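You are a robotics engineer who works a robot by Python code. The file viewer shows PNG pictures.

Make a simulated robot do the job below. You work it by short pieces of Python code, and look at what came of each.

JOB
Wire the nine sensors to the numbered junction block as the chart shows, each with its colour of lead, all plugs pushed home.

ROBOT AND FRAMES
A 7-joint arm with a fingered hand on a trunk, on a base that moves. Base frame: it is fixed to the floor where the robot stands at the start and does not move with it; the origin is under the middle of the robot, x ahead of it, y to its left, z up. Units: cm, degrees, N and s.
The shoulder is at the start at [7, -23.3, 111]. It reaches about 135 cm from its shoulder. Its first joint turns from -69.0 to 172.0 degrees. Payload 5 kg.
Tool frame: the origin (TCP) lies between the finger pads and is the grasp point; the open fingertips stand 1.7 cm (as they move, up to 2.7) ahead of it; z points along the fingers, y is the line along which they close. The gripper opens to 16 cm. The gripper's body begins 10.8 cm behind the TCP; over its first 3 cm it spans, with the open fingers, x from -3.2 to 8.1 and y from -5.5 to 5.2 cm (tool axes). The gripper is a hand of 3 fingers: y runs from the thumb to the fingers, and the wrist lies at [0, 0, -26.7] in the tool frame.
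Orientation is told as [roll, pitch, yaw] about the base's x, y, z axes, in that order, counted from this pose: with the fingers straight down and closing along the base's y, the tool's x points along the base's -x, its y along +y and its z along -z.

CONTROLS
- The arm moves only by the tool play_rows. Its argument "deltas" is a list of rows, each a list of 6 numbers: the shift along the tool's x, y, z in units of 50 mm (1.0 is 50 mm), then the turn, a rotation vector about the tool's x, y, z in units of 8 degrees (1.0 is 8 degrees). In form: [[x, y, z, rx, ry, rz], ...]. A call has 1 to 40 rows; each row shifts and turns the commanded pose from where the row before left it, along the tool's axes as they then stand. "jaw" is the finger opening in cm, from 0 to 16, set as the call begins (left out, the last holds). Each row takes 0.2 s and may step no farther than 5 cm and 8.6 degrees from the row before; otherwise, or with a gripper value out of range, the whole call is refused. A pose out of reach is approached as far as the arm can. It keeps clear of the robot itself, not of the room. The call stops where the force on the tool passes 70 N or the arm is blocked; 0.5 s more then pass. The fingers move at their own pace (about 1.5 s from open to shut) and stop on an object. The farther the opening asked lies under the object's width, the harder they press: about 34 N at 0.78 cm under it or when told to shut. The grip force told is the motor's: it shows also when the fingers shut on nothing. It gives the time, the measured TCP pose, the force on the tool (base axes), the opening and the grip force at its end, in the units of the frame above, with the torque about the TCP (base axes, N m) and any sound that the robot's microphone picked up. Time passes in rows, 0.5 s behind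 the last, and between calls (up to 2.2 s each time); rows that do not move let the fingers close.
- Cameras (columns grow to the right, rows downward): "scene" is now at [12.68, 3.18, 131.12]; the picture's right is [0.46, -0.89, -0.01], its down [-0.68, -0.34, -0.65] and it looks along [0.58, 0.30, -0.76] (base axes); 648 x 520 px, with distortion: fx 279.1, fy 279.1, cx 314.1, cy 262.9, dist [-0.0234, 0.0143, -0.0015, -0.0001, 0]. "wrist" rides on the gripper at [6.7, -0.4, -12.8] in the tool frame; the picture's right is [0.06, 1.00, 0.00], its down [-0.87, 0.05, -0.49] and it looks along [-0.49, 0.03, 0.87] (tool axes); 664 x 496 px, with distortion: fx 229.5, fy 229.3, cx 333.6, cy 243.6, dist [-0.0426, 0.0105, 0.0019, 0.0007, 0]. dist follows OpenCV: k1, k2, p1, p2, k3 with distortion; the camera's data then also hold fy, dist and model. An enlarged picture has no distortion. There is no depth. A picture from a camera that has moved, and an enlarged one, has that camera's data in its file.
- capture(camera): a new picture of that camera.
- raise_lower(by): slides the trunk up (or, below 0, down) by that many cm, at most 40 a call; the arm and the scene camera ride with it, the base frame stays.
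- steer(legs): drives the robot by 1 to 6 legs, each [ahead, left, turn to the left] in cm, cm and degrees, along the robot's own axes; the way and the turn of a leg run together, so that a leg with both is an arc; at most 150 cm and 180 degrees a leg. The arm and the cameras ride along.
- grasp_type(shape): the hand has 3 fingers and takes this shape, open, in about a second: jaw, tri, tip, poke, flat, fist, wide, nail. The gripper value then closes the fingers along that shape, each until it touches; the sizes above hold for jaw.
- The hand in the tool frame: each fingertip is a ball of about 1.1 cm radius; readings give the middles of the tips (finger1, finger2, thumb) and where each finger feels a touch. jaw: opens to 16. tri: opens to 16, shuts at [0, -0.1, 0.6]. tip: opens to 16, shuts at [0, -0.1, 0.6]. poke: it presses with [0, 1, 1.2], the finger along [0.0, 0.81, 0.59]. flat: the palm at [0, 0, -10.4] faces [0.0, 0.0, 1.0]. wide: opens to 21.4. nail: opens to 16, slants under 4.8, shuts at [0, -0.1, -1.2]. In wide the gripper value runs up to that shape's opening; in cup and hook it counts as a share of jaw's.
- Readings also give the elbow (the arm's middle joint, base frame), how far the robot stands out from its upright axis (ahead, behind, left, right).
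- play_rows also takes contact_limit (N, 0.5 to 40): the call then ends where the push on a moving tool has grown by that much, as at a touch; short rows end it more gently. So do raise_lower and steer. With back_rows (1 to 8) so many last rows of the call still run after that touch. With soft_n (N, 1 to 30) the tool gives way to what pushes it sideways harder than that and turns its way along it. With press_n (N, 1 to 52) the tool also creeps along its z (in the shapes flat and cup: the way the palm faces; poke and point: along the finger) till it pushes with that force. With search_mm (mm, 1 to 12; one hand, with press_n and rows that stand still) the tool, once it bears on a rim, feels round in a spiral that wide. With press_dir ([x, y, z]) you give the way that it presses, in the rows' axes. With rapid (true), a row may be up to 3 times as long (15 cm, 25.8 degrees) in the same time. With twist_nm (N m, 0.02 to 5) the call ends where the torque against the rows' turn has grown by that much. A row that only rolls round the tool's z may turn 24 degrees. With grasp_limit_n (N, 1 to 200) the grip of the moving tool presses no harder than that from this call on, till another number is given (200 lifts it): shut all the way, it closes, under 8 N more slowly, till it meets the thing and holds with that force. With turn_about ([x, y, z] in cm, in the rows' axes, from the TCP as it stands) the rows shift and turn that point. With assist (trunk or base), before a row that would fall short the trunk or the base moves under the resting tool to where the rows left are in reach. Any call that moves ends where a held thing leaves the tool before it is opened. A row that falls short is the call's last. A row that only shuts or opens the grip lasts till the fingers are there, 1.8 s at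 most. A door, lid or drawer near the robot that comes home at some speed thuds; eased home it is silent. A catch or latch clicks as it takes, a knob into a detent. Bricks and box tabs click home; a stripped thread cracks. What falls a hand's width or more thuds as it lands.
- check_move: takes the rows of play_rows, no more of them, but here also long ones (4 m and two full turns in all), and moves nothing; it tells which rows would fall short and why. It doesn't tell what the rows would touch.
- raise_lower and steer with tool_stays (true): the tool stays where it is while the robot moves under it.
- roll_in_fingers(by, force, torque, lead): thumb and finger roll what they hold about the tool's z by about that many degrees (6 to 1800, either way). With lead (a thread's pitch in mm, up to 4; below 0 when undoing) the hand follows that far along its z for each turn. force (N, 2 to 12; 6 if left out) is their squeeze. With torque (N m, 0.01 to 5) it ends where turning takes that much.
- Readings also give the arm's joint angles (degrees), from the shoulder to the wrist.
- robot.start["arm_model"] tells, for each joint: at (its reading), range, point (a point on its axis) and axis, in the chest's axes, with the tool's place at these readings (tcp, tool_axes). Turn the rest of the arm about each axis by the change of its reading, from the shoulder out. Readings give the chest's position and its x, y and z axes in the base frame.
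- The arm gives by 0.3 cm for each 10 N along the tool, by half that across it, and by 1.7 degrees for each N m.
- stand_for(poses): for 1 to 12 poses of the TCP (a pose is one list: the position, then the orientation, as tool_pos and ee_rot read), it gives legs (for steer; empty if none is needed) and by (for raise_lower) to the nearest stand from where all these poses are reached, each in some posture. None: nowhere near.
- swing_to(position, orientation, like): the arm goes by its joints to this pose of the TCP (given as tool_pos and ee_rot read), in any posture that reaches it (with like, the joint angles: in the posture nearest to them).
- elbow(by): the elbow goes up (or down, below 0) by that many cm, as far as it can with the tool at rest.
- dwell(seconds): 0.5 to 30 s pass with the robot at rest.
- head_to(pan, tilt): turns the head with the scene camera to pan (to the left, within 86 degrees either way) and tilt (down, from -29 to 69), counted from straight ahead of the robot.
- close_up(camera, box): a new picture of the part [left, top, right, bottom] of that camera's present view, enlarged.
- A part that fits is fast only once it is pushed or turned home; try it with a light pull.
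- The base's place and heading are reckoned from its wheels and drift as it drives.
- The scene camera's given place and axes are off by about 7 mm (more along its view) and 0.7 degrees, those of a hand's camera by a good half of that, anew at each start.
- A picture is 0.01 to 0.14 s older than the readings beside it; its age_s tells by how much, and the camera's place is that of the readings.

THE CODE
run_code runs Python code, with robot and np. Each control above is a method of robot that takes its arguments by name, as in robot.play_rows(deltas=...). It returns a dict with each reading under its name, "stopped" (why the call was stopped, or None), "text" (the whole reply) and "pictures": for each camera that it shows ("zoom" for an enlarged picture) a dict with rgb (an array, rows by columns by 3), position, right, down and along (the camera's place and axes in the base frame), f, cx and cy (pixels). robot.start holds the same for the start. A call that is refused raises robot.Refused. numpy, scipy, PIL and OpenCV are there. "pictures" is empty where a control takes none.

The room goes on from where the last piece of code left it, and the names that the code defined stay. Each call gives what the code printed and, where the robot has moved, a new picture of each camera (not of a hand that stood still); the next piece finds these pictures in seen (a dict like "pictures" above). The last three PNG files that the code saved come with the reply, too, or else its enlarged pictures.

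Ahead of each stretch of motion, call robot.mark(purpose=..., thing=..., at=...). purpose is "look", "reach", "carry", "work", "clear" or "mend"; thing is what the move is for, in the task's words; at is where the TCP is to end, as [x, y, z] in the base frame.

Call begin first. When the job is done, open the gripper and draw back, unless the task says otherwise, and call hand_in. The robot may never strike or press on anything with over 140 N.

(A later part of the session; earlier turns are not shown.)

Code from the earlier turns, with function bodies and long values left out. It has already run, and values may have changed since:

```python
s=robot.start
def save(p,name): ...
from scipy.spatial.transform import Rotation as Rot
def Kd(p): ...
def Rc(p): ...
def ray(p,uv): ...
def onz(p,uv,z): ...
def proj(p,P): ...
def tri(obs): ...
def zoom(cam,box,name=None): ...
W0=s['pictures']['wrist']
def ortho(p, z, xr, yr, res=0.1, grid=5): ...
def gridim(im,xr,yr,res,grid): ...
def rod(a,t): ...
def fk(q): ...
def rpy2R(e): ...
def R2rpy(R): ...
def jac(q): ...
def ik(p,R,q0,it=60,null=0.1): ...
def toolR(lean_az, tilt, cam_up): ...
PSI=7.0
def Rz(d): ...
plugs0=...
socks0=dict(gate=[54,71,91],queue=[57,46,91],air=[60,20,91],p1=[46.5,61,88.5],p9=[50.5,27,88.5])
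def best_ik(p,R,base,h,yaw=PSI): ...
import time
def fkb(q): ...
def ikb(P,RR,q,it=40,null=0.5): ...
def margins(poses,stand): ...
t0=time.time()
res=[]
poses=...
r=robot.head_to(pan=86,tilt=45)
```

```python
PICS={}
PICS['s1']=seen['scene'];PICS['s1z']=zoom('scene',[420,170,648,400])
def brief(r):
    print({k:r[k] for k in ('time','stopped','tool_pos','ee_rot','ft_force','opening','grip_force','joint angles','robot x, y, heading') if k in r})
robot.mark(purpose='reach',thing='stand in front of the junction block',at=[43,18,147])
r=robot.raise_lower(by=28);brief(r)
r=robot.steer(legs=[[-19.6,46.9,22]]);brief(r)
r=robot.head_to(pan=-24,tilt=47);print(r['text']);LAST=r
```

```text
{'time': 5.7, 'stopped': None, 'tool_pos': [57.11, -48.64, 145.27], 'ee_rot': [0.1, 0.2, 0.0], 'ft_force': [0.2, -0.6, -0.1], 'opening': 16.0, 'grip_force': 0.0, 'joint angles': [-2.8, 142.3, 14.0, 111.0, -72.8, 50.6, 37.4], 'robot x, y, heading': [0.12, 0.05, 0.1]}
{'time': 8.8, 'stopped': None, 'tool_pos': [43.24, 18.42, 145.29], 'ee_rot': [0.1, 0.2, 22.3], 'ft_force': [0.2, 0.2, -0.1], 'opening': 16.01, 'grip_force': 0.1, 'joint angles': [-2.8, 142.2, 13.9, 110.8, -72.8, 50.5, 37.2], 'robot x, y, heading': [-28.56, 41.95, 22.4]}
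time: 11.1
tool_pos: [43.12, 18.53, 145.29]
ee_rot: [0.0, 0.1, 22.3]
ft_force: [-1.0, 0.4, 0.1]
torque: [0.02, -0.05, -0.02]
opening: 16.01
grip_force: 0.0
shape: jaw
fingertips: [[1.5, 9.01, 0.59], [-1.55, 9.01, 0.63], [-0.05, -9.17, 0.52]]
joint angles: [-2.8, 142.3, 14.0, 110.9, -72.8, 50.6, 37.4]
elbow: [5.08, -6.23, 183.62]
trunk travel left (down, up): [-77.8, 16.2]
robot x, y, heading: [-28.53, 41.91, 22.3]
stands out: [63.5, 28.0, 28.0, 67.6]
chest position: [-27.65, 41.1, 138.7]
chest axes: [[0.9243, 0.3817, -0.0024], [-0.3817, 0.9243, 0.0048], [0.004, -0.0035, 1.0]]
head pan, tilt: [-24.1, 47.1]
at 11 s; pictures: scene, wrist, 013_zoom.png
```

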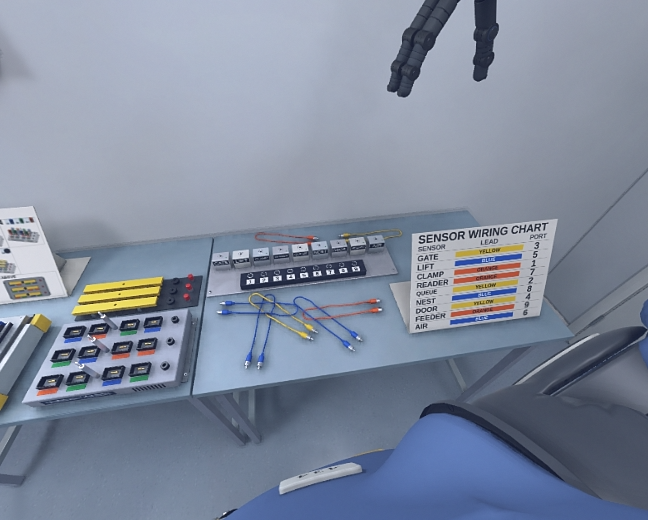

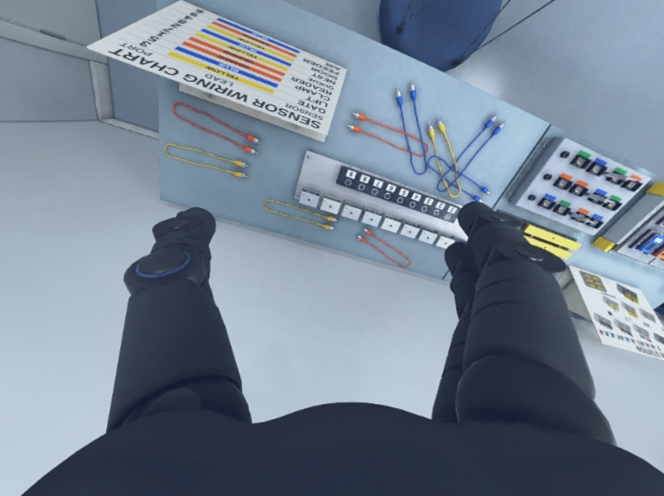

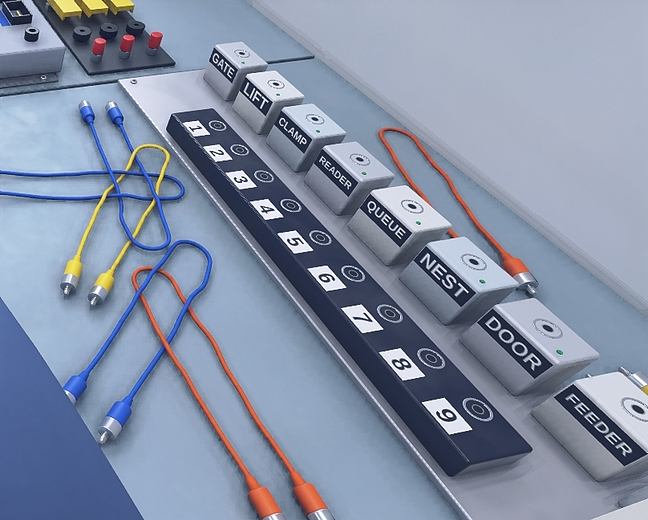

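```python
PICS['s2']=seen['scene'];PICS['w2']=seen['wrist']
PICS['s2z']=zoom('scene',[205,195,405,355],'a.png')
PICS['w2z']=zoom('wrist',[285,135,475,277],'b.png')
zoom('scene',[400,210,565,342],'c.png');
```

```text
at 11 s; pictures: a.png, b.png, c.png
```

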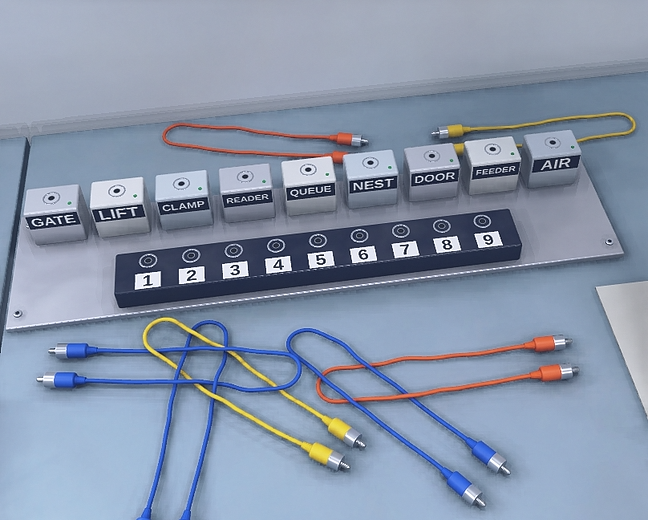

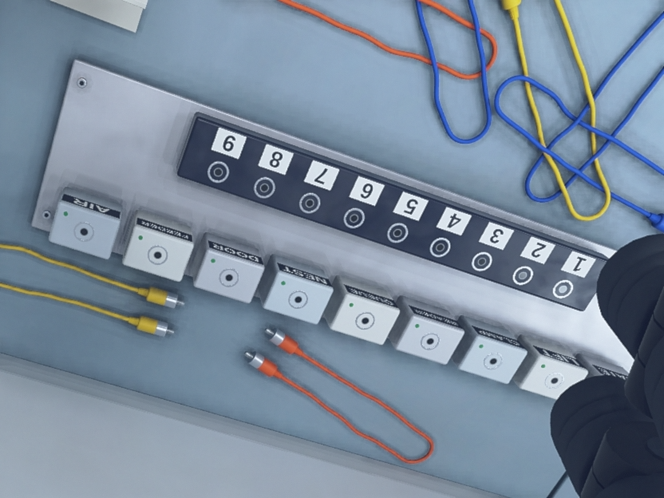

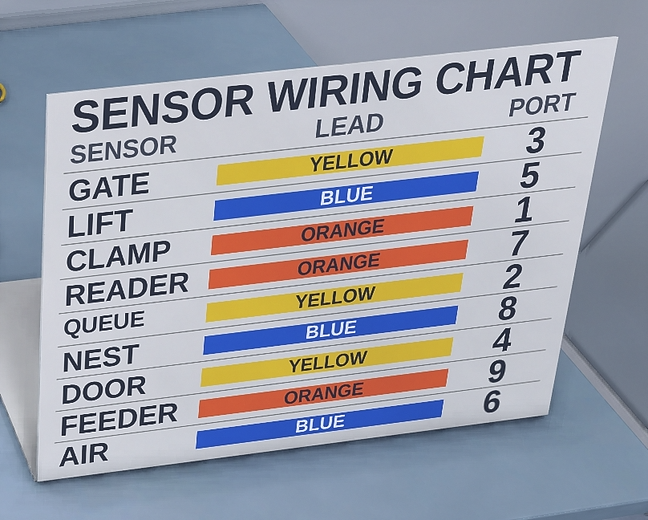

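```python
SN=['GATE','LIFT','CLAMP','READER','QUEUE','NEST','DOOR','FEEDER','AIR']
s2=dict(zip(SN,[(49,195),(116,191),(181,184),(246,177),(309,170),(371,163),(432,156),(492,149),(551,141)]))
s2.update({str(i+1):p for i,p in enumerate([(148,261),(191,256),(234,251),(276,246),(318,241),(360,236),(401,231),(442,226),(482,221)])})
w2=dict(zip(SN[1:],[(554,380),(493,361),(430,341),(365,320),(298,299),(229,277),(157,255),(84,232)]))
w2.update({str(i+1):p for i,p in enumerate([(564,289),(523,275),(482,261),(440,247),(397,232),(354,218),(309,203),(264,188),(218,172)])})
s1=dict(zip(SN[:8],[(241,53),(277,86),(318,121),(361,160),(413,207),(474,262),(548,328),(638,410)]))
s1.update({str(i+1):p for i,p in enumerate([(217,126),(239,150),(263,177),(290,206),(320,238),(353,273),(390,314),(431,359),(478,410)])})
SK={}
for k in w2:
    SK[k],e=tri([(PICS['s2z'],s2[k]),(PICS['w2z'],w2[k])])
    ex=tri([(PICS['s1z'],s1[k]),(PICS['s2z'],s2[k]),(PICS['w2z'],w2[k])]) if k in s1 else None
    print(k,SK[k],e,ex)
for n,a,b in (('yelB far pin',(431,133),(174,332)),('orB far pin',(368,141),(246,353)),('screw',(609,241),(82,83))):
    print(n,tri([(PICS['s2z'],a),(PICS['w2z'],b)]))
for n,a,b in (('chart TL',(412,234),(325,141)),('TR',(557,219),(87,48)),('BL',(409,333),(348,69)),('table BR',(467,209),(160,203))):
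    print(n,tri([(PICS['s2'],a),(PICS['w2'],b)]))
```

```text
LIFT [54.6  66.8  89.81] [0.092, 0.092] (array([54.62, 66.56, 90.22]), [0.452, 0.387, 0.084])
CLAMP [55.48 59.92 89.85] [0.166, 0.166] (array([55.52, 59.67, 90.29]), [0.51, 0.456, 0.141])
READER [56.3  52.93 89.97] [0.252, 0.252] (array([56.21, 52.77, 90.45]), [0.351, 0.459, 0.155])
QUEUE [57.15 46.04 90.01] [0.272, 0.272] (array([57.04, 45.92, 90.47]), [0.298, 0.444, 0.189])
NEST [58.05 39.18 90.02] [0.308, 0.308] (array([57.9 , 39.12, 90.47]), [0.242, 0.448, 0.236])
DOOR [58.93 32.31 90.04] [0.321, 0.321] (array([58.77, 32.3 , 90.48]), [0.217, 0.445, 0.257])
FEEDER [59.95 25.43 89.94] [0.326, 0.326] (array([59.81, 25.45, 90.31]), [0.168, 0.416, 0.276])
AIR [60.81 18.61 90.14] [0.311, 0.311] None
1 [46.77 62.87 87.27] [0.183, 0.183] (array([46.75, 62.69, 87.73]), [0.35, 0.405, 0.073])
2 [47.37 58.44 87.2 ] [0.171, 0.171] (array([47.3 , 58.28, 87.72]), [0.334, 0.401, 0.078])
3 [47.92 53.98 87.23] [0.204, 0.204] (array([47.85, 53.86, 87.69]), [0.284, 0.389, 0.117])
4 [48.53 49.57 87.18] [0.215, 0.215] (array([48.44, 49.48, 87.67]), [0.282, 0.401, 0.132])
5 [49.08 45.11 87.18] [0.209, 0.209] (array([48.97, 45.03, 87.71]), [0.29, 0.406, 0.133])
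6 [49.65 40.67 87.25] [0.289, 0.289] (array([49.52, 40.63, 87.79]), [0.276, 0.465, 0.21])
7 [50.28 36.23 87.19] [0.285, 0.285] (array([50.15, 36.22, 87.67]), [0.244, 0.438, 0.212])
8 [50.84 31.79 87.23] [0.331, 0.331] (array([50.72, 31.81, 87.67]), [0.207, 0.453, 0.264])
9 [51.39 27.37 87.26] [0.318, 0.318] (array([51.28, 27.4 , 87.66]), [0.188, 0.427, 0.257])
yelB far pin (array([68.31, 31.31, 85.09]), [0.329, 0.329])
orB far pin (array([67.2 , 39.13, 85.03]), [0.346, 0.346])
screw (array([50.2 , 13.32, 84.8 ]), [0.382, 0.382])
chart TL (array([ 41.49,  15.5 , 109.32]), [0.627, 0.627])
TR (array([ 45.59, -27.04, 109.66]), [0.472, 0.472])
BL (array([25.33, 13.93, 84.4 ]), [0.255, 0.255])
table BR (array([ 86.38, -28.01,  83.36]), [0.894, 0.894])
at 11 s; pictures: none, as the robot has not moved
```

```python
PICS['w2b']=zoom('wrist',[150,80,350,230]);PICS['w2c']=zoom('wrist',[335,70,525,212])
xr=(45,80);yr=(10,70)
gridim(ortho(PICS['w2z'],85.1,xr,yr,0.05),xr,yr,0.05,5).save('a.png')
xr=(35,80);yr=(-32,28)
gridim(ortho(PICS['w2b'],85.1,xr,yr,0.06),xr,yr,0.06,5).save('b.png')
xr=(10,48);yr=(15,78)
gridim(ortho(PICS['w2c'],85.1,xr,yr,0.06),xr,yr,0.06,5).save('c.png')
```

```text
at 11 s; pictures: a.png, b.png, c.png
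```

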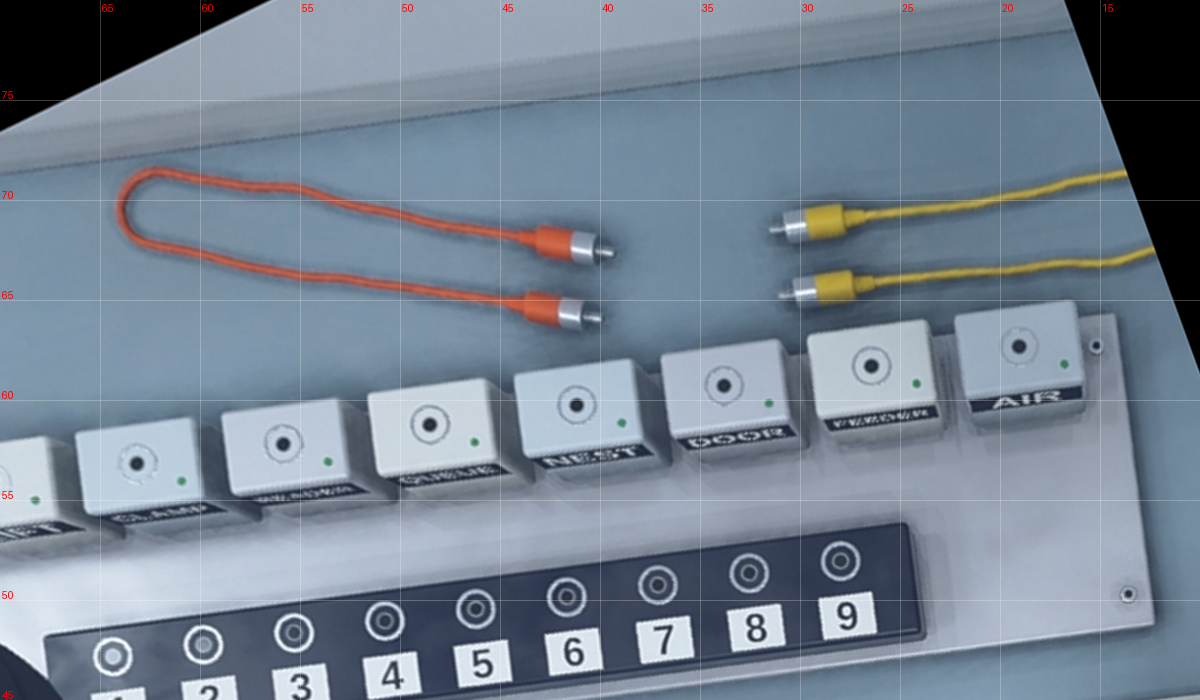

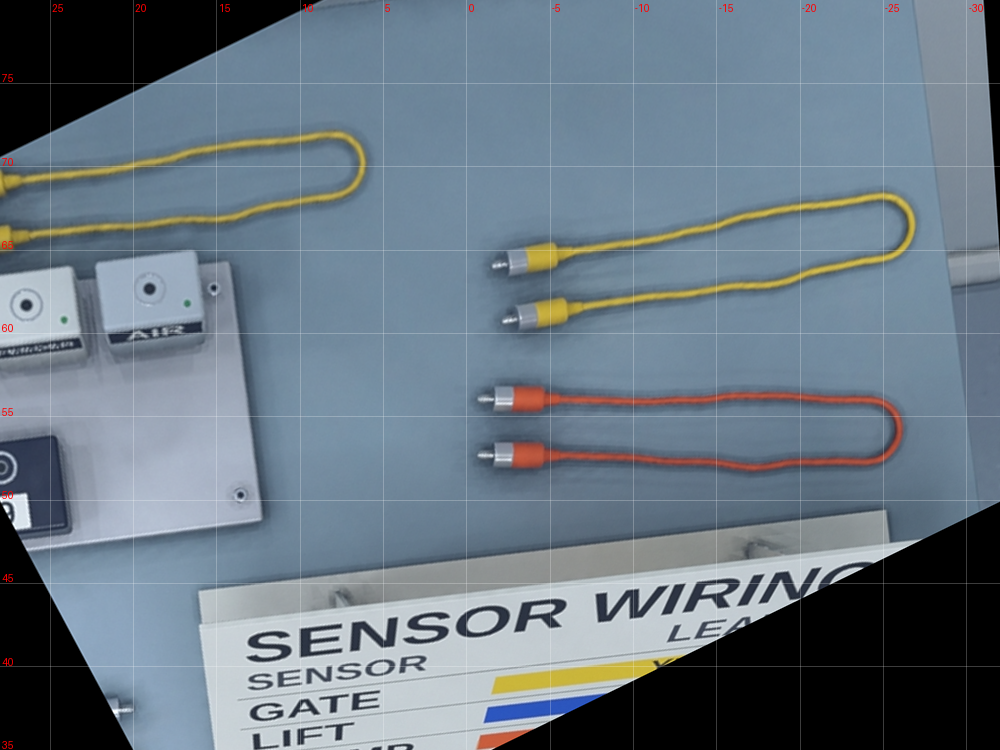

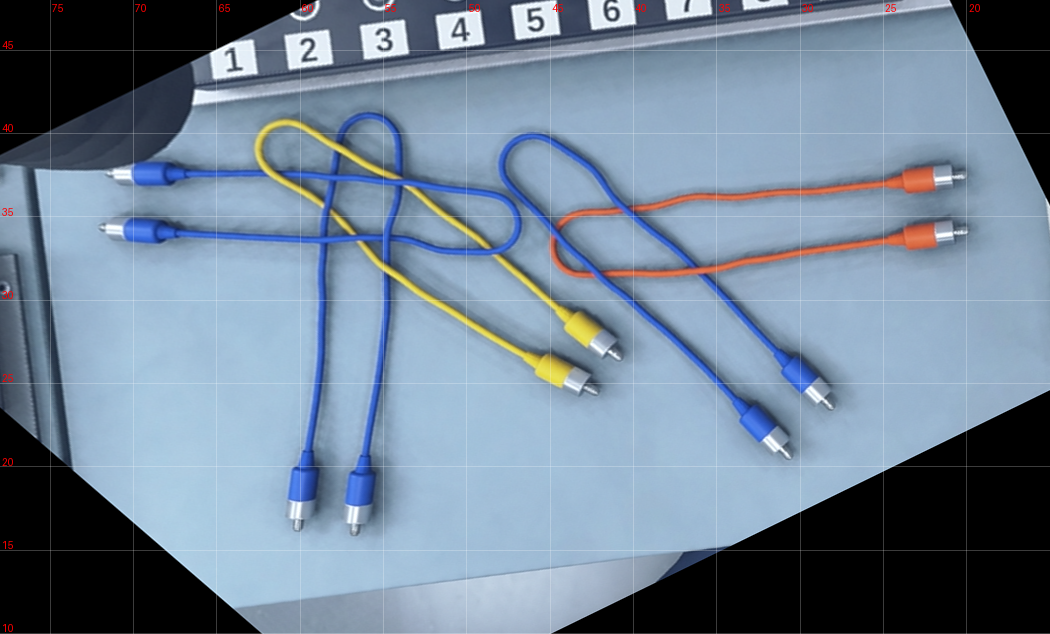

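```python
robot.mark(purpose='reach',thing='orange lead for FEEDER',at=[56,-3.5,85.5])
r=robot.grasp_type(shape='tip');print(r['text']);LAST=r
zoom('scene',[360,0,520,128],'a.png');
```

```text
time: 11.9
tool_pos: [43.12, 18.53, 145.29]
ee_rot: [0.0, 0.1, 22.3]
ft_force: [0.7, 0.8, 0.0]
torque: [-0.02, -0.05, -0.03]
opening: 16.01
grip_force: 0.0
shape: tip
fingertips: [[1.5, 9.01, 0.59], [-1.55, 9.01, 0.63], [-0.05, -9.17, 0.52]]
joint angles: [-2.8, 142.3, 14.0, 110.9, -72.8, 50.6, 37.4]
elbow: [5.08, -6.23, 183.62]
trunk travel left (down, up): [-77.8, 16.2]
robot x, y, heading: [-28.52, 41.91, 22.3]
stands out: [63.5, 28.0, 28.0, 67.6]
chest position: [-27.65, 41.1, 138.7]
chest axes: [[0.9243, 0.3817, -0.0024], [-0.3817, 0.9243, 0.0048], [0.004, -0.0035, 1.0]]
head pan, tilt: [-24.1, 47.1]
at 12 s; pictures: scene, wrist, a.png
```

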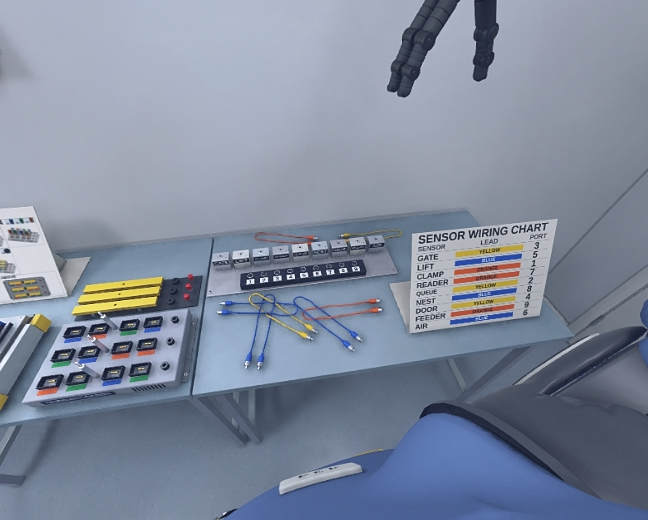

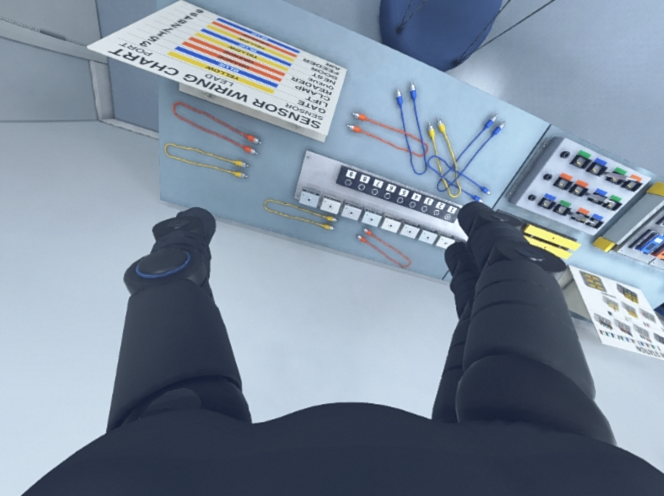

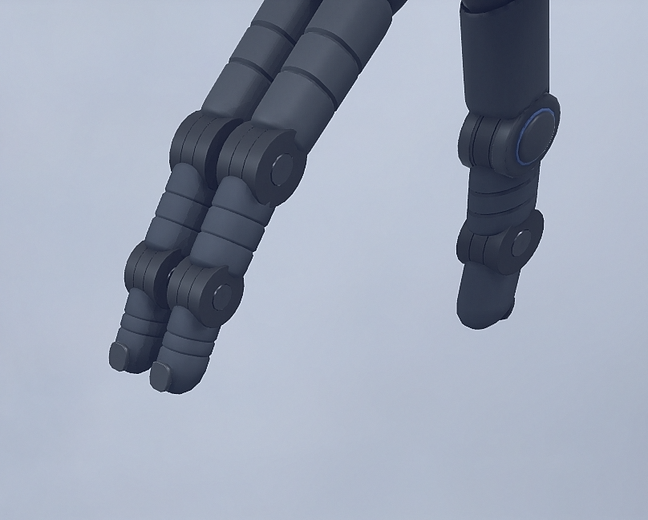

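```python
from scipy.spatial.transform import Slerp
def cur(): return np.array(LAST['tool_pos'],float),rpy2R(LAST['ee_rot'])
def ang(Ra,Rb): return np.degrees(np.linalg.norm(Rot.from_matrix(Ra.T@Rb).as_rotvec()))
def path(wps,start=None,v=4.0,w=7.0,smooth=1,ease=True):
    """poses per row along waypoints [(p,R),...]; corners rounded"""
    W=[start or cur()]+[(np.array(p,float),R) for p,R in wps]
    d=[max(np.linalg.norm(W[i+1][0]-W[i][0])/v,ang(W[i][1],W[i+1][1])/w,1e-3) for i in range(len(W)-1)]
    T=np.r_[0,np.cumsum(d)];sl=Slerp(T,Rot.from_matrix([R for p,R in W]));P=np.array([p for p,R in W])
    n=max(1,int(np.ceil(T[-1]+(1 if ease and T[-1]>1.5 else 0))))
    st=np.ones(n)
    if ease and n>=3: st[0]=st[-1]=0.5
    t=np.r_[0,np.cumsum(st)];t=np.minimum(t/t[-1]*T[-1],T[-1])
    ps=np.stack([np.interp(t,T,P[:,k]) for k in range(3)],1);Rs=sl(t).as_matrix()
    if len(W)>2:
        for _ in range(smooth):
            ps[1:-1]=0.25*ps[:-2]+0.5*ps[1:-1]+0.25*ps[2:]
            R2=Rs.copy()
            for i in range(1,n): R2[i]=Rot.from_matrix(Rs[i-1:i+2]).mean([1,2,1]).as_matrix()
            Rs=R2
    return list(zip(ps,Rs))
def rows_of(pl):
    return [[float(x) for x in np.r_[Ra.T@(pb-pa)/5.,np.degrees(Rot.from_matrix(Ra.T@Rb).as_rotvec())/8.]] for (pa,Ra),(pb,Rb) in zip(pl[:-1],pl[1:])]
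def chest(): return np.array(LAST['chest position'],float),np.array(LAST['chest axes'],float).T
CH=np.array([[25.3,14.2,84.3],[30.2,-27.5,84.3],[46.2,-26.5,109.6],[41.3,15.6,109.6]])
_a,_b=np.meshgrid(np.linspace(0,1,43),np.linspace(0,1,31));_a=_a.ravel()[:,None];_b=_b.ravel()[:,None]
CHP=(1-_b)*((1-_a)*CH[0]+_a*CH[1])+_b*((1-_a)*CH[3]+_a*CH[2])
def segd(P,a,b):
    t=np.clip((P-a)@(b-a)/((b-a)@(b-a)),0,1);return np.linalg.norm(P-a-t[:,None]*(b-a),axis=1).min()
UA=np.array([np.cos(np.radians(7.3)),np.sin(np.radians(7.3)),0]);VA=np.array([-UA[1],UA[0],0]);UP=np.array([0,0,1.])
WALL=UA@np.array([76.3,29,0])
def armclear(pts,p,R):
    segs=[(pts[1],pts[3]),(pts[3],pts[4]),(pts[4],pts[5]),(pts[5],p-R[:,2]*11)]
    return [round(segd(CHP,a,b),1) for a,b in segs],round(min(WALL-UA@x for x in (pts[3],pts[4],pts[5],p-R[:,2]*11)),1)
def sim(pl,q=None,every=3,ch=None):
    cp,ca=ch or chest();q=np.array(LAST['joint angles'] if q is None else q,float)
    for i,(p,R) in enumerate(pl):
        qq,e,pts=ikb((ca.T@(p-cp))[None],(ca.T@R)[None],q[None],it=9,null=0.3);q=qq[0];pts=pts[0]@ca.T+cp
        if i%every==0 or i==len(pl)-1: print(i,p.round(1),q.round(0),'e%.1f'%e[0],'elb',pts[3].round(0),armclear(pts,p,R))
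    return q
def chk(pl):
    r=robot.check_move(deltas=rows_of(pl));print(r['text']);return r
CMD=None
def play(pl,**kw):
    global LAST,CMD
    r=robot.play_rows(deltas=rows_of(pl),**kw);LAST=r;CMD=pl[-1]
    p,R=cur()
    print('t',r['time'],'stop',r['stopped'],'pos',p,'err',p-pl[-1][0],'ang %.1f'%ang(R,pl[-1][1]),'F',r['ft_force'],'open',r['opening'],'grip',r['grip_force'],'q',r['joint angles'],'elb',r['elbow'])
    return r
Rg=toolR(270,45,True)
pl=path([([56,-2,110],Rg),([56,-3.5,86],Rg)]);sim(pl);chk(pl);
```

```text
0 [ 43.1  18.5 145.3] [ -3. 142.  14. 111. -73.  50.  37.] e0.0 elb [  6.  -6. 183.] ([np.float64(61.7), np.float64(68.9), np.float64(62.5), np.float64(46.8)], np.float64(34.2))
3 [ 45.   15.5 140.1] [ -6. 137.   9. 108. -71.  52.  48.] e0.0 elb [  9.  -9. 180.] ([np.float64(61.7), np.float64(63.7), np.float64(57.2), np.float64(41.7)], np.float64(30.3))
6 [ 47.3  11.9 133.8] [ -9. 132.   4. 104. -67.  55.  62.] e0.0 elb [ 12. -12. 175.] ([np.float64(61.1), np.float64(57.4), np.float64(50.7), np.float64(35.5)], np.float64(26.9))
9 [ 49.6   8.2 127.6] [-10. 125.  -1.  99. -63.  56.  77.] e0.0 elb [ 14. -17. 169.] ([np.float64(60.1), np.float64(50.7), np.float64(43.7), np.float64(29.4)], np.float64(24.8))
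12 [ 51.9   4.6 121.4] [-10. 116.  -5.  94. -59.  57.  92.] e0.0 elb [ 14. -21. 162.] ([np.float64(58.7), np.float64(43.3), np.float64(36.2), np.float64(23.4)], np.float64(24.3))
15 [ 54.1   1.  115.1] [ -7. 107.  -8.  89. -57.  55. 107.] e0.0 elb [ 13. -25. 154.] ([np.float64(55.1), np.float64(35.4), np.float64(28.4), np.float64(17.9)], np.float64(25.1))
18 [ 55.9  -2.  107.6] [ -0.  98. -16.  85. -55.  51. 117.] e0.0 elb [ 12. -28. 146.] ([np.float64(49.7), np.float64(26.6), np.float64(19.9), np.float64(13.0)], np.float64(25.1))
21 [56.  -2.9 95.9] [-30.  96.   2.  82. -41.  51. 120.] e0.0 elb [ 15. -26. 142.] ([np.float64(45.4), np.float64(15.4), np.float64(11.5), np.float64(10.8)], np.float64(25.2))
24 [56.  -3.5 86. ] [-60. 102.  12.  77. -13.  54. 132.] e0.0 elb [ 20. -23. 142.] ([np.float64(41.3), np.float64(5.8), np.float64(6.1), np.float64(11.3)], np.float64(25.3))
every row is in reach
fingertips at the last pose, as now bent (base frame): [[64.8, -1.7, 86.9], [64.8, -3.8, 84.8], [46.6, -2.9, 85.9]]
at 12 s; pictures: scene, wrist
```

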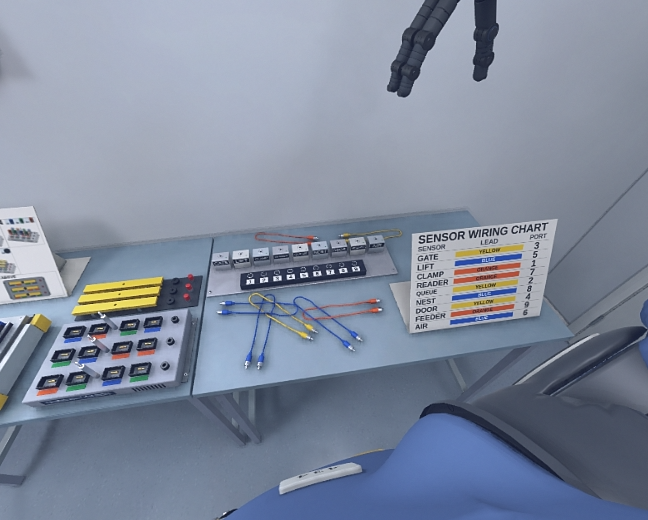

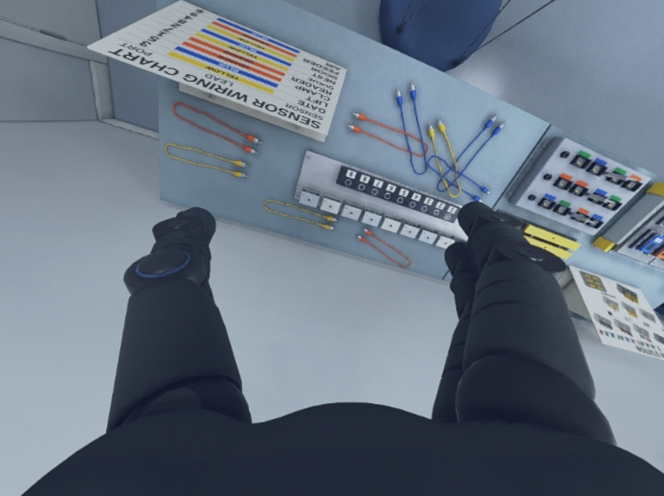

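```python
def armclear(pts,p,R):
    segs=[(pts[1],pts[3]),(pts[3],pts[4]),(pts[4],pts[5]),(pts[5],p-R[:,2]*11)]
    return [round(float(segd(CHP,a,b)),1) for a,b in segs],round(float(min(WALL-UA@x for x in (pts[3],pts[4],pts[5],p-R[:,2]*11))),1)
for t in (45,38):
  poses=[([52.7,-3.2,85.6],toolR(270,t,True)),([56,-3.2,85.6],toolR(270,t,True)),([61,-4.5,85.6],toolR(277,t,True)),([65.6,28.5,85.6],toolR(275,t,True))]
  poses+=[(SK[k]+[0,0,2],toolR(200,90-t,False)) for k in ('FEEDER','9','DOOR','4','QUEUE','2')]
  res=[]
  for x in (-20,-12,-5):
    for y in (10,20,30,40):
      for yaw in (7,22,40):
        for h in (30,42):
            st=(x,y,yaw,h);m,q,pts=margins(poses,st)
            c=[min(armclear(pts[i]@Rz(yaw).T+[x,y,111+h],np.array(poses[i][0]),poses[i][1])[0]) for i in (0,1)]
            res.append((c,st,m.round(0),q[0].round(0)))
  for a in sorted([a for a in res if a[2].min()>5],key=lambda a:-a[0][0])[:8]: print(t,a)
```

```text
45 ([6.1, 8.8], (-5, 10, 7, 42), array([36., 40., 48., 47., 30., 28., 34., 24., 31., 16.]), array([ 35.,  63., -73., 108., -35.,   6., 124.]))
45 ([6.1, 8.8], (-5, 10, 22, 42), array([32., 35., 43., 48., 24., 23., 29., 23., 29., 24.]), array([ -6.,  72., -36., 112., -29.,   6., 123.]))
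45 ([6.0, 8.6], (-5, 10, 7, 30), array([26., 30., 38., 41., 20., 17., 24., 19., 23., 17.]), array([ 41.,  69., -71., 118., -40.,   6., 133.]))
45 ([5.9, 8.3], (-12, 10, 7, 42), array([44., 47., 48., 44., 36., 32., 40., 26., 31., 18.]), array([ 39.,  59., -72., 100., -40.,  10., 123.]))
45 ([5.9, 8.9], (-5, 10, 22, 30), array([21., 24., 33., 38., 14., 11., 18., 15., 19., 15.]), array([  3.,  85., -43., 123., -24.,   7., 134.]))
45 ([5.8, 8.4], (-5, 40, 7, 42), array([47., 47., 43., 50., 19., 16., 19., 22., 22., 26.]), array([ 34.,  78., -75.,  92., -37.,  32., 108.]))
45 ([5.7, 7.8], (-12, 10, 7, 30), array([34., 38., 43., 39., 27., 22., 31., 25., 28., 19.]), array([ 45.,  64., -70., 110., -45.,   9., 132.]))
45 ([5.7, 7.8], (-12, 10, 22, 30), array([28., 33., 41., 47., 20., 16., 23., 20., 25., 20.]), array([ -3.,  77., -25., 116., -39.,  10., 132.]))
38 ([7.0, 9.3], (-5, 10, 7, 30), array([24., 28., 36., 34., 21., 18., 25., 19., 25., 15.]), array([ 46.,  67., -73., 120., -47.,  -1., 137.]))
38 ([7.0, 9.7], (-5, 10, 7, 42), array([34., 38., 45., 40., 31., 25., 30., 21., 28., 14.]), array([ 38.,  62., -74., 110., -40.,  -2., 127.]))
38 ([7.0, 9.8], (-5, 10, 22, 30), array([19., 22., 30., 38., 14., 13., 18., 14., 19., 14.]), array([  5.,  83., -40., 125., -34.,  -0., 137.]))
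38 ([7.0, 9.8], (-5, 10, 22, 42), array([29., 33., 40., 47., 25., 24., 28., 21., 28., 23.]), array([ -3.,  72., -36., 115., -36.,  -2., 126.]))
38 ([6.9, 9.5], (-12, 10, 22, 30), array([27., 30., 39., 39., 20., 17., 24., 20., 27., 20.]), array([ -2.,  72., -19., 117., -51.,   2., 133.]))
38 ([6.9, 10.0], (-5, 10, 40, 42), array([26., 29., 35., 40., 19., 19., 22., 17., 23., 18.]), array([ 16.,  92., -86., 118.,   6.,   2., 134.]))
38 ([6.8, 9.2], (-12, 10, 7, 30), array([32., 36., 38., 33., 26., 23., 29., 26., 31., 18.]), array([ 50.,  63., -73., 112., -50.,   3., 136.]))
38 ([6.8, 9.9], (-12, 10, 22, 42), array([36., 39., 48., 46., 30., 25., 34., 29., 37., 29.]), array([ 31.,  75., -72., 108., -29.,   4., 131.]))
at 12 s; pictures: none, as the robot has not moved
```

```python
Rg=toolR(276,45,True)
pl=path([([67,26,102],Rg)]);sim(pl,every=4);sim(path([([68.9,29,85.6],Rg)],start=pl[-1]),every=6);c=chk(pl);print(c.keys())
robot.mark(purpose='reach',thing='yellow lead behind the sensors, first plug',at=[68.9,29,85.6])
r=play(pl,jaw=2.8);print(r['fingertips'])
```

```text
0 [ 43.1  18.5 145.3] [ -3. 142.  14. 111. -73.  50.  37.] e0.0 elb [  6.  -6. 183.] ([61.7, 68.9, 62.5, 46.8], 34.2)
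4 [ 48.   20.1 136.4] [-14. 136.  15. 105. -68.  52.  58.] e0.0 elb [ 15.  -7. 178.] ([61.0, 60.4, 54.0, 38.6], 25.9)
8 [ 53.7  21.8 126.2] [-28. 129.  19.  98. -61.  53.  81.] e0.0 elb [ 22. -10. 169.] ([57.9, 51.0, 45.1, 30.8], 18.4)
12 [ 59.3  23.6 116. ] [-42. 122.  26.  92. -50.  52. 106.] e0.0 elb [ 27. -12. 159.] ([51.8, 41.1, 37.0, 25.9], 13.3)
16 [ 64.9  25.3 105.8] [-58. 117.  33.  86. -31.  49. 134.] e0.0 elb [ 29. -13. 151.] ([43.8, 30.3, 30.5, 25.5], 10.6)
18 [ 67.  26. 102.] [-63. 118.  33.  84. -21.  47. 147.] e0.0 elb [ 30. -13. 148.] ([41.3, 26.3, 27.7, 26.6], 9.8)
0 [ 67.  26. 102.] [-66. 115.  43.  83. -29.  46. 142.] e4.7 elb [ 29. -14. 147.] ([40.3, 28.2, 30.1, 26.6], 9.5)
6 [68.9 29.  85.6] [-66. 130.  18.  75.  18.  44. 166.] e22.5 elb [ 36.  -3. 151.] ([41.5, 26.5, 28.4, 30.7], 4.4)
every row is in reach
fingertips at the last pose, as now bent (base frame): [[75.6, 28.7, 102.9], [75.8, 26.6, 100.8], [57.6, 25.6, 101.9]]
dict_keys(['stopped', 'text', 'every row is in reach', 'fingertips at the last pose, as now bent (base frame)', 'pictures'])
t 16.6 stop None pos [ 66.71  26.08 102.26] err [-0.29  0.08  0.26] ang 0.4 F [-1.1, 0.6, 0.4] open 2.97 grip 0.1 q [-62.8, 116.8, 34.8, 85.3, -23.1, 46.2, 146.4] elb [29.54, -12.81, 148.82]
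[[1.43, 2.47, 0.59], [-1.56, 2.54, 0.63], [0.0, -2.6, 0.45]]
at 17 s; pictures: scene, wrist
```

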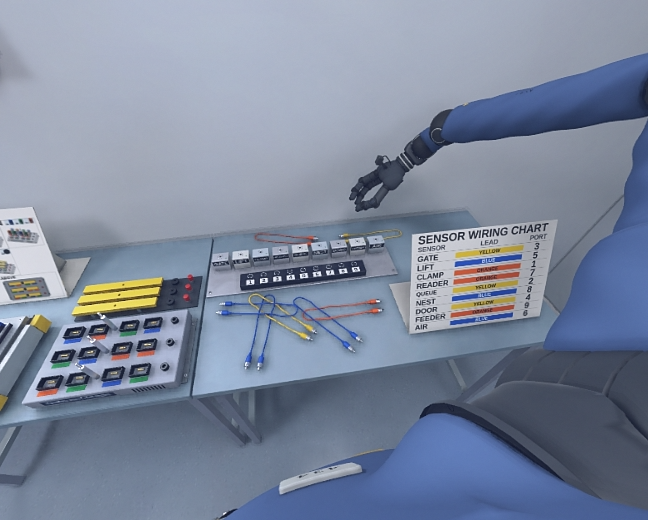

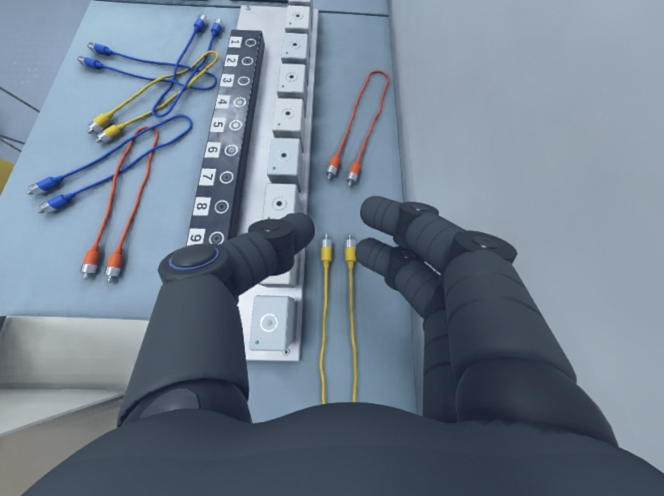

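```python
PICS['s3']=seen['scene'];PICS['w3']=seen['wrist'];R3=LAST
PICS['s3h']=zoom('scene',[335,105,470,213],'a.png')
PICS['w3p']=zoom('wrist',[284,215,394,297],'b.png')
PICS['w3s']=zoom('wrist',[170,0,400,250],'c.png')
```

```text
at 17 s; pictures: a.png, b.png, c.png
```

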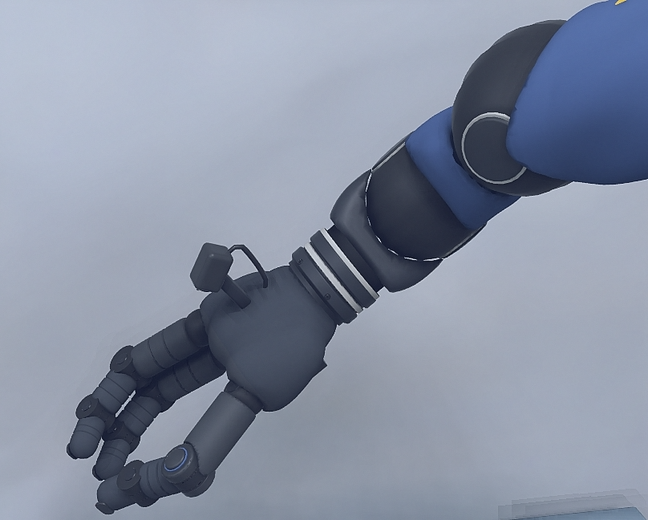

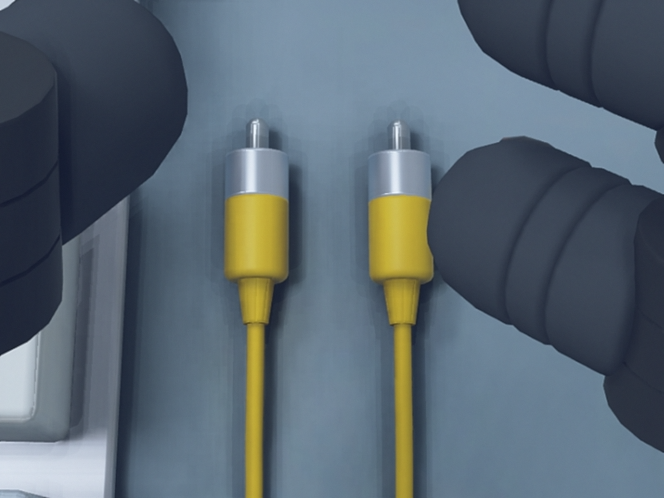

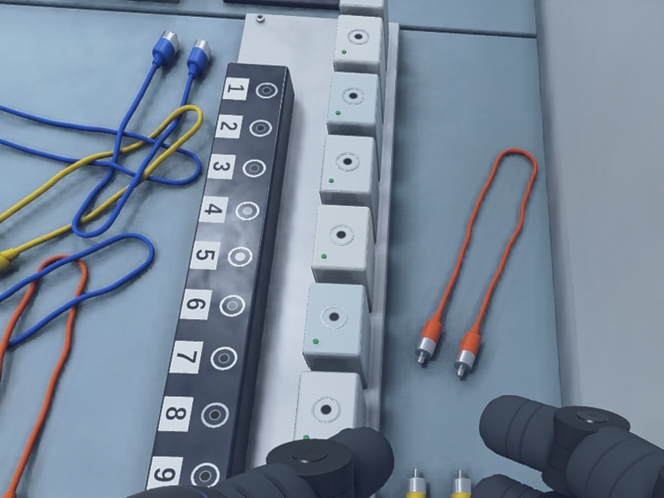

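```python
def totool(p,r):
    P,R=np.array(r['tool_pos']),rpy2R(r['ee_rot']);q=dict(p)
    q['position']=R.T@(np.array(p['position'])-P)
    for k in ('right','down','along'): q[k]=R.T@np.array(p[k])
    return q
wt=totool(PICS['w3'],R3);print(wt['position'],wt['along'])
def onx(p,uv,x):
    o,v=ray(p,uv);return o+v*(x-o[0])/v[0]
for n,uv,x in (('th knuckle',(193,259),1.4),('th dist',(272,227),1.2),('f1 dist',(418,209),2.7),('f1 knuckle',(484,244),2.8)): print(n,onx(wt,uv,x))
st=totool(PICS['s3h'],R3)
print(tri([(wt,(193,259)),(st,(176,459))]),tri([(wt,(272,227)),(st,(128,482))]),tri([(wt,(418,209)),(st,(87,405))]),tri([(wt,(484,244)),(st,(122,358))]))
print(proj(wt,R3['fingertips']),proj(st,R3['fingertips']))
z=PICS['w3p']
for n,uv in dict(tip=(399,120),face=(399,158),mid=(400,198),end=(401,279),rel=(403,323),l=(369,220),r=(432,220),tip2=(256,120),end2=(256,279),l2=(225,230),r2=(288,230),cl=(246,400),cr=(264,400),pl=(247,135),pr=(267,135)).items(): print(n,onz(z,uv,85.1))
print(tri([(PICS['w3p'],(399,121)),(PICS['w2z'],(174,332))]),tri([(PICS['w3p'],(399,121)),(PICS['s2z'],(431,133))]))
```

```text
[  6.57  -0.28 -12.78] [-0.49  0.03  0.87]
th knuckle [ 1.4  -5.44 -5.4 ]
th dist [ 1.2  -3.21 -1.79]
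f1 dist [ 2.7   4.26 -1.81]
f1 knuckle [ 2.8   5.57 -5.46]
(array([ 0.79, -5.93, -5.2 ]), [0.416, 0.416]) (array([ 0.41, -3.66, -1.29]), [0.551, 0.551]) (array([ 2.28,  4.11, -1.66]), [0.424, 0.424]) (array([ 2.55,  5.21, -5.61]), [0.404, 0.404])
[[372.48 212.5 ]
 [367.1  253.  ]
 [290.99 229.5 ]] [[ 72.2  440.04]
 [ 96.68 461.52]
 [101.86 489.43]]
tip [69.  32.  85.1]
face [69.12 31.08 85.1 ]
mid [69.27 30.13 85.1 ]
end [69.55 28.24 85.1 ]
rel [69.72 27.24 85.1 ]
l [68.64 29.49 85.1 ]
r [70.07 29.72 85.1 ]
tip2 [65.69 31.45 85.1 ]
end2 [66.29 27.72 85.1 ]
l2 [65.4  28.73 85.1 ]
r2 [66.83 28.96 85.1 ]
cl [66.5  24.99 85.1 ]
cr [66.89 25.05 85.1 ]
pl [65.54 31.06 85.1 ]
pr [66.   31.13 85.1 ]
(array([68.99, 32.04, 84.18]), [0.24, 0.24]) (array([68.77, 31.5 , 84.81]), [0.592, 0.592])
at 17 s; pictures: none, as the robot has not moved
```

```python
from scipy import ndimage,optimize
ALL=SN+[str(i) for i in range(1,10)]
SK['GATE']=2*SK['LIFT']-SK['CLAMP']
def sample(p,P):
    uv=proj(p,P);g=p.setdefault('_g',ndimage.gaussian_filter(np.asarray(p['rgb'],float).mean(2),0.7)) if '_g' not in p else p['_g']
    return ndimage.map_coordinates(g,[uv[:,1],uv[:,0]],order=1,mode='nearest')
_th=np.linspace(0,2*np.pi,36,endpoint=False);_rr=np.arange(0.1,1.15,0.05)
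_ring=np.stack([np.outer(_rr,np.cos(_th)),np.outer(_rr,np.sin(_th)),np.zeros((len(_rr),36))],-1)
def ringscore(p,cs):
    v=sample(p,(np.asarray(cs)[:,None,None,:]+_ring[None]).reshape(-1,3)).reshape(len(cs),len(_rr),36)
    return (np.diff(v,axis=1).mean(2)**2).sum(1)
def findring(p,c,rad=0.8):
    c=np.array(c,float)
    for rd,stp in ((rad,0.06),(0.08,0.01)):
        g=np.arange(-rd,rd+1e-6,stp);cs=np.array([c+[a,b,0] for a in g for b in g]);sc=ringscore(p,cs);c=cs[sc.argmax()]
    return c,proj(p,c)[0],sc.max()
w3=dict(zip(SN[:6],[(358,36),(353,95),(347,161),(341,234),(333,317),(326,409)]))
w3={'LIFT':(358,36),'CLAMP':(353,95),'READER':(347,161),'QUEUE':(341,234),'NEST':(333,317),'DOOR':(326,409)}
w3.update({str(i+1):p for i,p in enumerate([(266,90),(260,127),(254,168),(247,211),(240,256),(232,305),(224,357),(215,414),(205,476)])})
OBS=[]  # (cam, picture, name, uv, base epoch)
for cam,pic,d,ep in (('s',PICS['s1z'],s1,0),('s',PICS['s2z'],s2,1),('w',PICS['w2z'],w2,1),('w',PICS['w3s'],w3,1)):
    out=[]
    for k,uv in d.items():
        c,u,sc=findring(pic,onz(pic,uv,SK[k][2]),0.3);OBS.append((cam,pic,k,u,ep));out.append((k,(u-uv).round(1).tolist(),int(sc)))
    print(out)
for nm,r_,w in (('0',s,W0),('3',R3,PICS['w3'])):
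    t_=totool(w,r_);print(nm,t_['position'],np.degrees(Rot.from_matrix(Rc(t_)).as_rotvec()))
```

```text
[('GATE', [0.4, 0.0], 2049), ('LIFT', [-1.2, -1.9], 2712), ('CLAMP', [-3.3, -2.0], 3030), ('READER', [-1.7, -1.0], 3155), ('QUEUE', [-1.3, -1.0], 5197), ('NEST', [-0.5, -0.5], 4606), ('DOOR', [-0.6, -0.1], 4023), ('FEEDER', [-0.3, -0.9], 6170), ('1', [0.1, -0.9], 2068), ('2', [0.3, -0.6], 2424), ('3', [0.6, -1.1], 2493), ('4', [0.3, -1.0], 3607), ('5', [-0.1, -0.7], 3832), ('6', [-0.3, 0.1], 4574), ('7', [-0.6, -1.0], 4279), ('8', [-0.4, -1.0], 4725), ('9', [-0.8, -1.2], 6208)]
[('GATE', [1.9, 2.4], 3641), ('LIFT', [0.3, -0.6], 5227), ('CLAMP', [-0.0, -0.8], 4087), ('READER', [-1.3, -0.8], 3254), ('QUEUE', [-1.2, -0.8], 4685), ('NEST', [-1.0, -0.8], 3631), ('DOOR', [-0.5, -0.6], 2558), ('FEEDER', [0.2, -0.3], 3524), ('AIR', [1.2, 1.0], 2189), ('1', [-0.3, -0.8], 3794), ('2', [-0.3, -0.9], 3763), ('3', [-0.7, -0.9], 3311), ('4', [-0.4, -0.9], 3893), ('5', [-0.5, -0.9], 3808), ('6', [-0.9, -0.8], 3513), ('7', [-0.6, -0.6], 2957), ('8', [-0.7, -0.4], 2755), ('9', [-0.1, -0.2], 3137)]
[('LIFT', [-0.0, 0.3], 3120), ('CLAMP', [-0.1, -0.1], 3042), ('READER', [-0.3, -0.0], 3470), ('QUEUE', [-0.2, 0.4], 4276), ('NEST', [-0.2, 0.2], 3530), ('DOOR', [-0.4, 0.4], 2966), ('FEEDER', [0.2, -0.3], 3596), ('AIR', [-0.4, -0.6], 2287), ('1', [-1.5, -0.3], 4701), ('2', [-0.6, 0.1], 5663), ('3', [-0.5, 0.2], 6072), ('4', [-0.3, -0.1], 5969), ('5', [0.1, 0.5], 5084), ('6', [-0.3, -0.3], 4755), ('7', [0.3, -0.3], 3876), ('8', [-0.0, -0.7], 4020), ('9', [-0.2, -0.4], 4748)]
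[('LIFT', [-0.0, 0.2], 3172), ('CLAMP', [-0.2, 0.3], 3097), ('READER', [0.2, 0.0], 3798), ('QUEUE', [-0.2, 0.3], 3882), ('NEST', [0.6, -0.7], 3268), ('DOOR', [-0.3, 0.2], 4669), ('1', [0.2, -0.0], 3608), ('2', [0.2, 0.6], 4142), ('3', [-0.2, -0.2], 4412), ('4', [-0.0, -0.6], 2747), ('5', [-0.4, 0.1], 3137), ('6', [-0.2, 0.2], 4396), ('7', [-0.5, 0.8], 7624), ('8', [-0.6, 0.5], 6713), ('9', [-0.2, -0.4], 6294)]
0 [  6.7   -0.44 -12.69] [-23.65 -22.31  84.32]
3 [  6.57  -0.28 -12.78] [-23.55 -22.11  84.33]
at 17 s; pictures: none, as the robot has not moved
```

```python
def corr(p,x):
    q={k:v for k,v in p.items()};R=Rc(p)
    q['position']=np.array(p['position'])+R@x[:3];R2=R@Rot.from_rotvec(np.radians(x[3:6])).as_matrix()
    q['right'],q['down'],q['along']=R2.T;return q
def board(b):
    # sensors: centre xyz, pitch; ports: centre xyz, pitch; yaw
    v=np.array([np.sin(np.radians(b[8])),-np.cos(np.radians(b[8])),0]);d={}
    for i in range(9): d[SN[i]]=b[0:3]+v*b[3]*(i-4);d[str(i+1)]=b[4:7]+v*b[7]*(i-4)
    return d
def epoch(P,e):  # board point as it appears in an epoch with base drift e
    return Rz(e[2])@(P-[50,45,0])+[50+e[0],45+e[1],0]
def bundle(ref,show=True):
    eps=sorted({o[4] for o in OBS}-{ref});pics={}
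    for o in OBS: pics.setdefault(id(o[1]),[]).append(o)
    keys=sorted({tuple(np.round(o[1]['position'],2)) for o in OBS})
    def res(x,parts=False):
        B=board(x[12:21]);E={ref:np.zeros(3)};E.update({e:x[21+3*i:24+3*i] for i,e in enumerate(eps)});n0=21+3*len(eps);N=x[n0:].reshape(-1,6);out=[]
        for os in pics.values():
            cam,pic,_,_,ep=os[0];q=corr(pic,(x[:6] if cam=='w' else x[6:12])+N[keys.index(tuple(np.round(pic['position'],2)))])
            P=np.array([epoch(B[o[2]],E[ep]) for o in os]);dist=np.linalg.norm(P-q['position'],axis=1)[:,None]
            out.append(((proj(q,P)-np.array([o[3] for o in os]))/pic['f']*dist/0.025).ravel())
        if parts: return out
        pr=np.r_[x[:3]/0.3,x[3:6]/0.3,x[6:9]/[0.5,0.5,0.8],x[9:12]/0.5,x[21:n0]/1.0,(N/([0.04]*3+[0.06]*3)).ravel()]
        return np.r_[np.concatenate(out),pr]
    x0=np.r_[np.zeros(12),57.1,46,90,6.9,49.1,45.1,87.2,4.45,7.3,np.zeros(3*len(eps)+6*len(keys))]
    so=optimize.least_squares(res,x0,loss='soft_l1',f_scale=2.0);x=so.x;sd=np.sqrt(np.diag(np.linalg.inv(so.jac.T@so.jac)))
    if show:
        print('wrist',x[:6],'sd',sd[:6]);print('scene',x[6:12],'sd',sd[6:12]);print('board',x[12:21],'sd',sd[12:21]);print('epochs',eps,x[21:21+3*len(eps)])
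        print('rms cm',[round(float(np.sqrt((o**2).mean())*0.025),3) for o in res(x,True)])
    return x
XB=bundle(1)
```

```text
wrist [-0.23 -0.06  0.05 -0.25  0.3   0.42] sd [0.12 0.08 0.27 0.07 0.09 0.18]
scene [ 0.25 -0.19  0.4   0.04 -0.66  0.01] sd [0.27 0.2  0.27 0.07 0.14 0.14]
board [57.69 46.87 89.75  6.98 49.47 45.85 87.14  4.49  7.16] sd [0.11 0.15 0.26 0.01 0.11 0.15 0.26 0.01 0.18]
epochs [0] [-0.34  0.42 -0.15]
rms cm [0.012, 0.006, 0.004, 0.004]
at 17 s; pictures: none, as the robot has not moved
```

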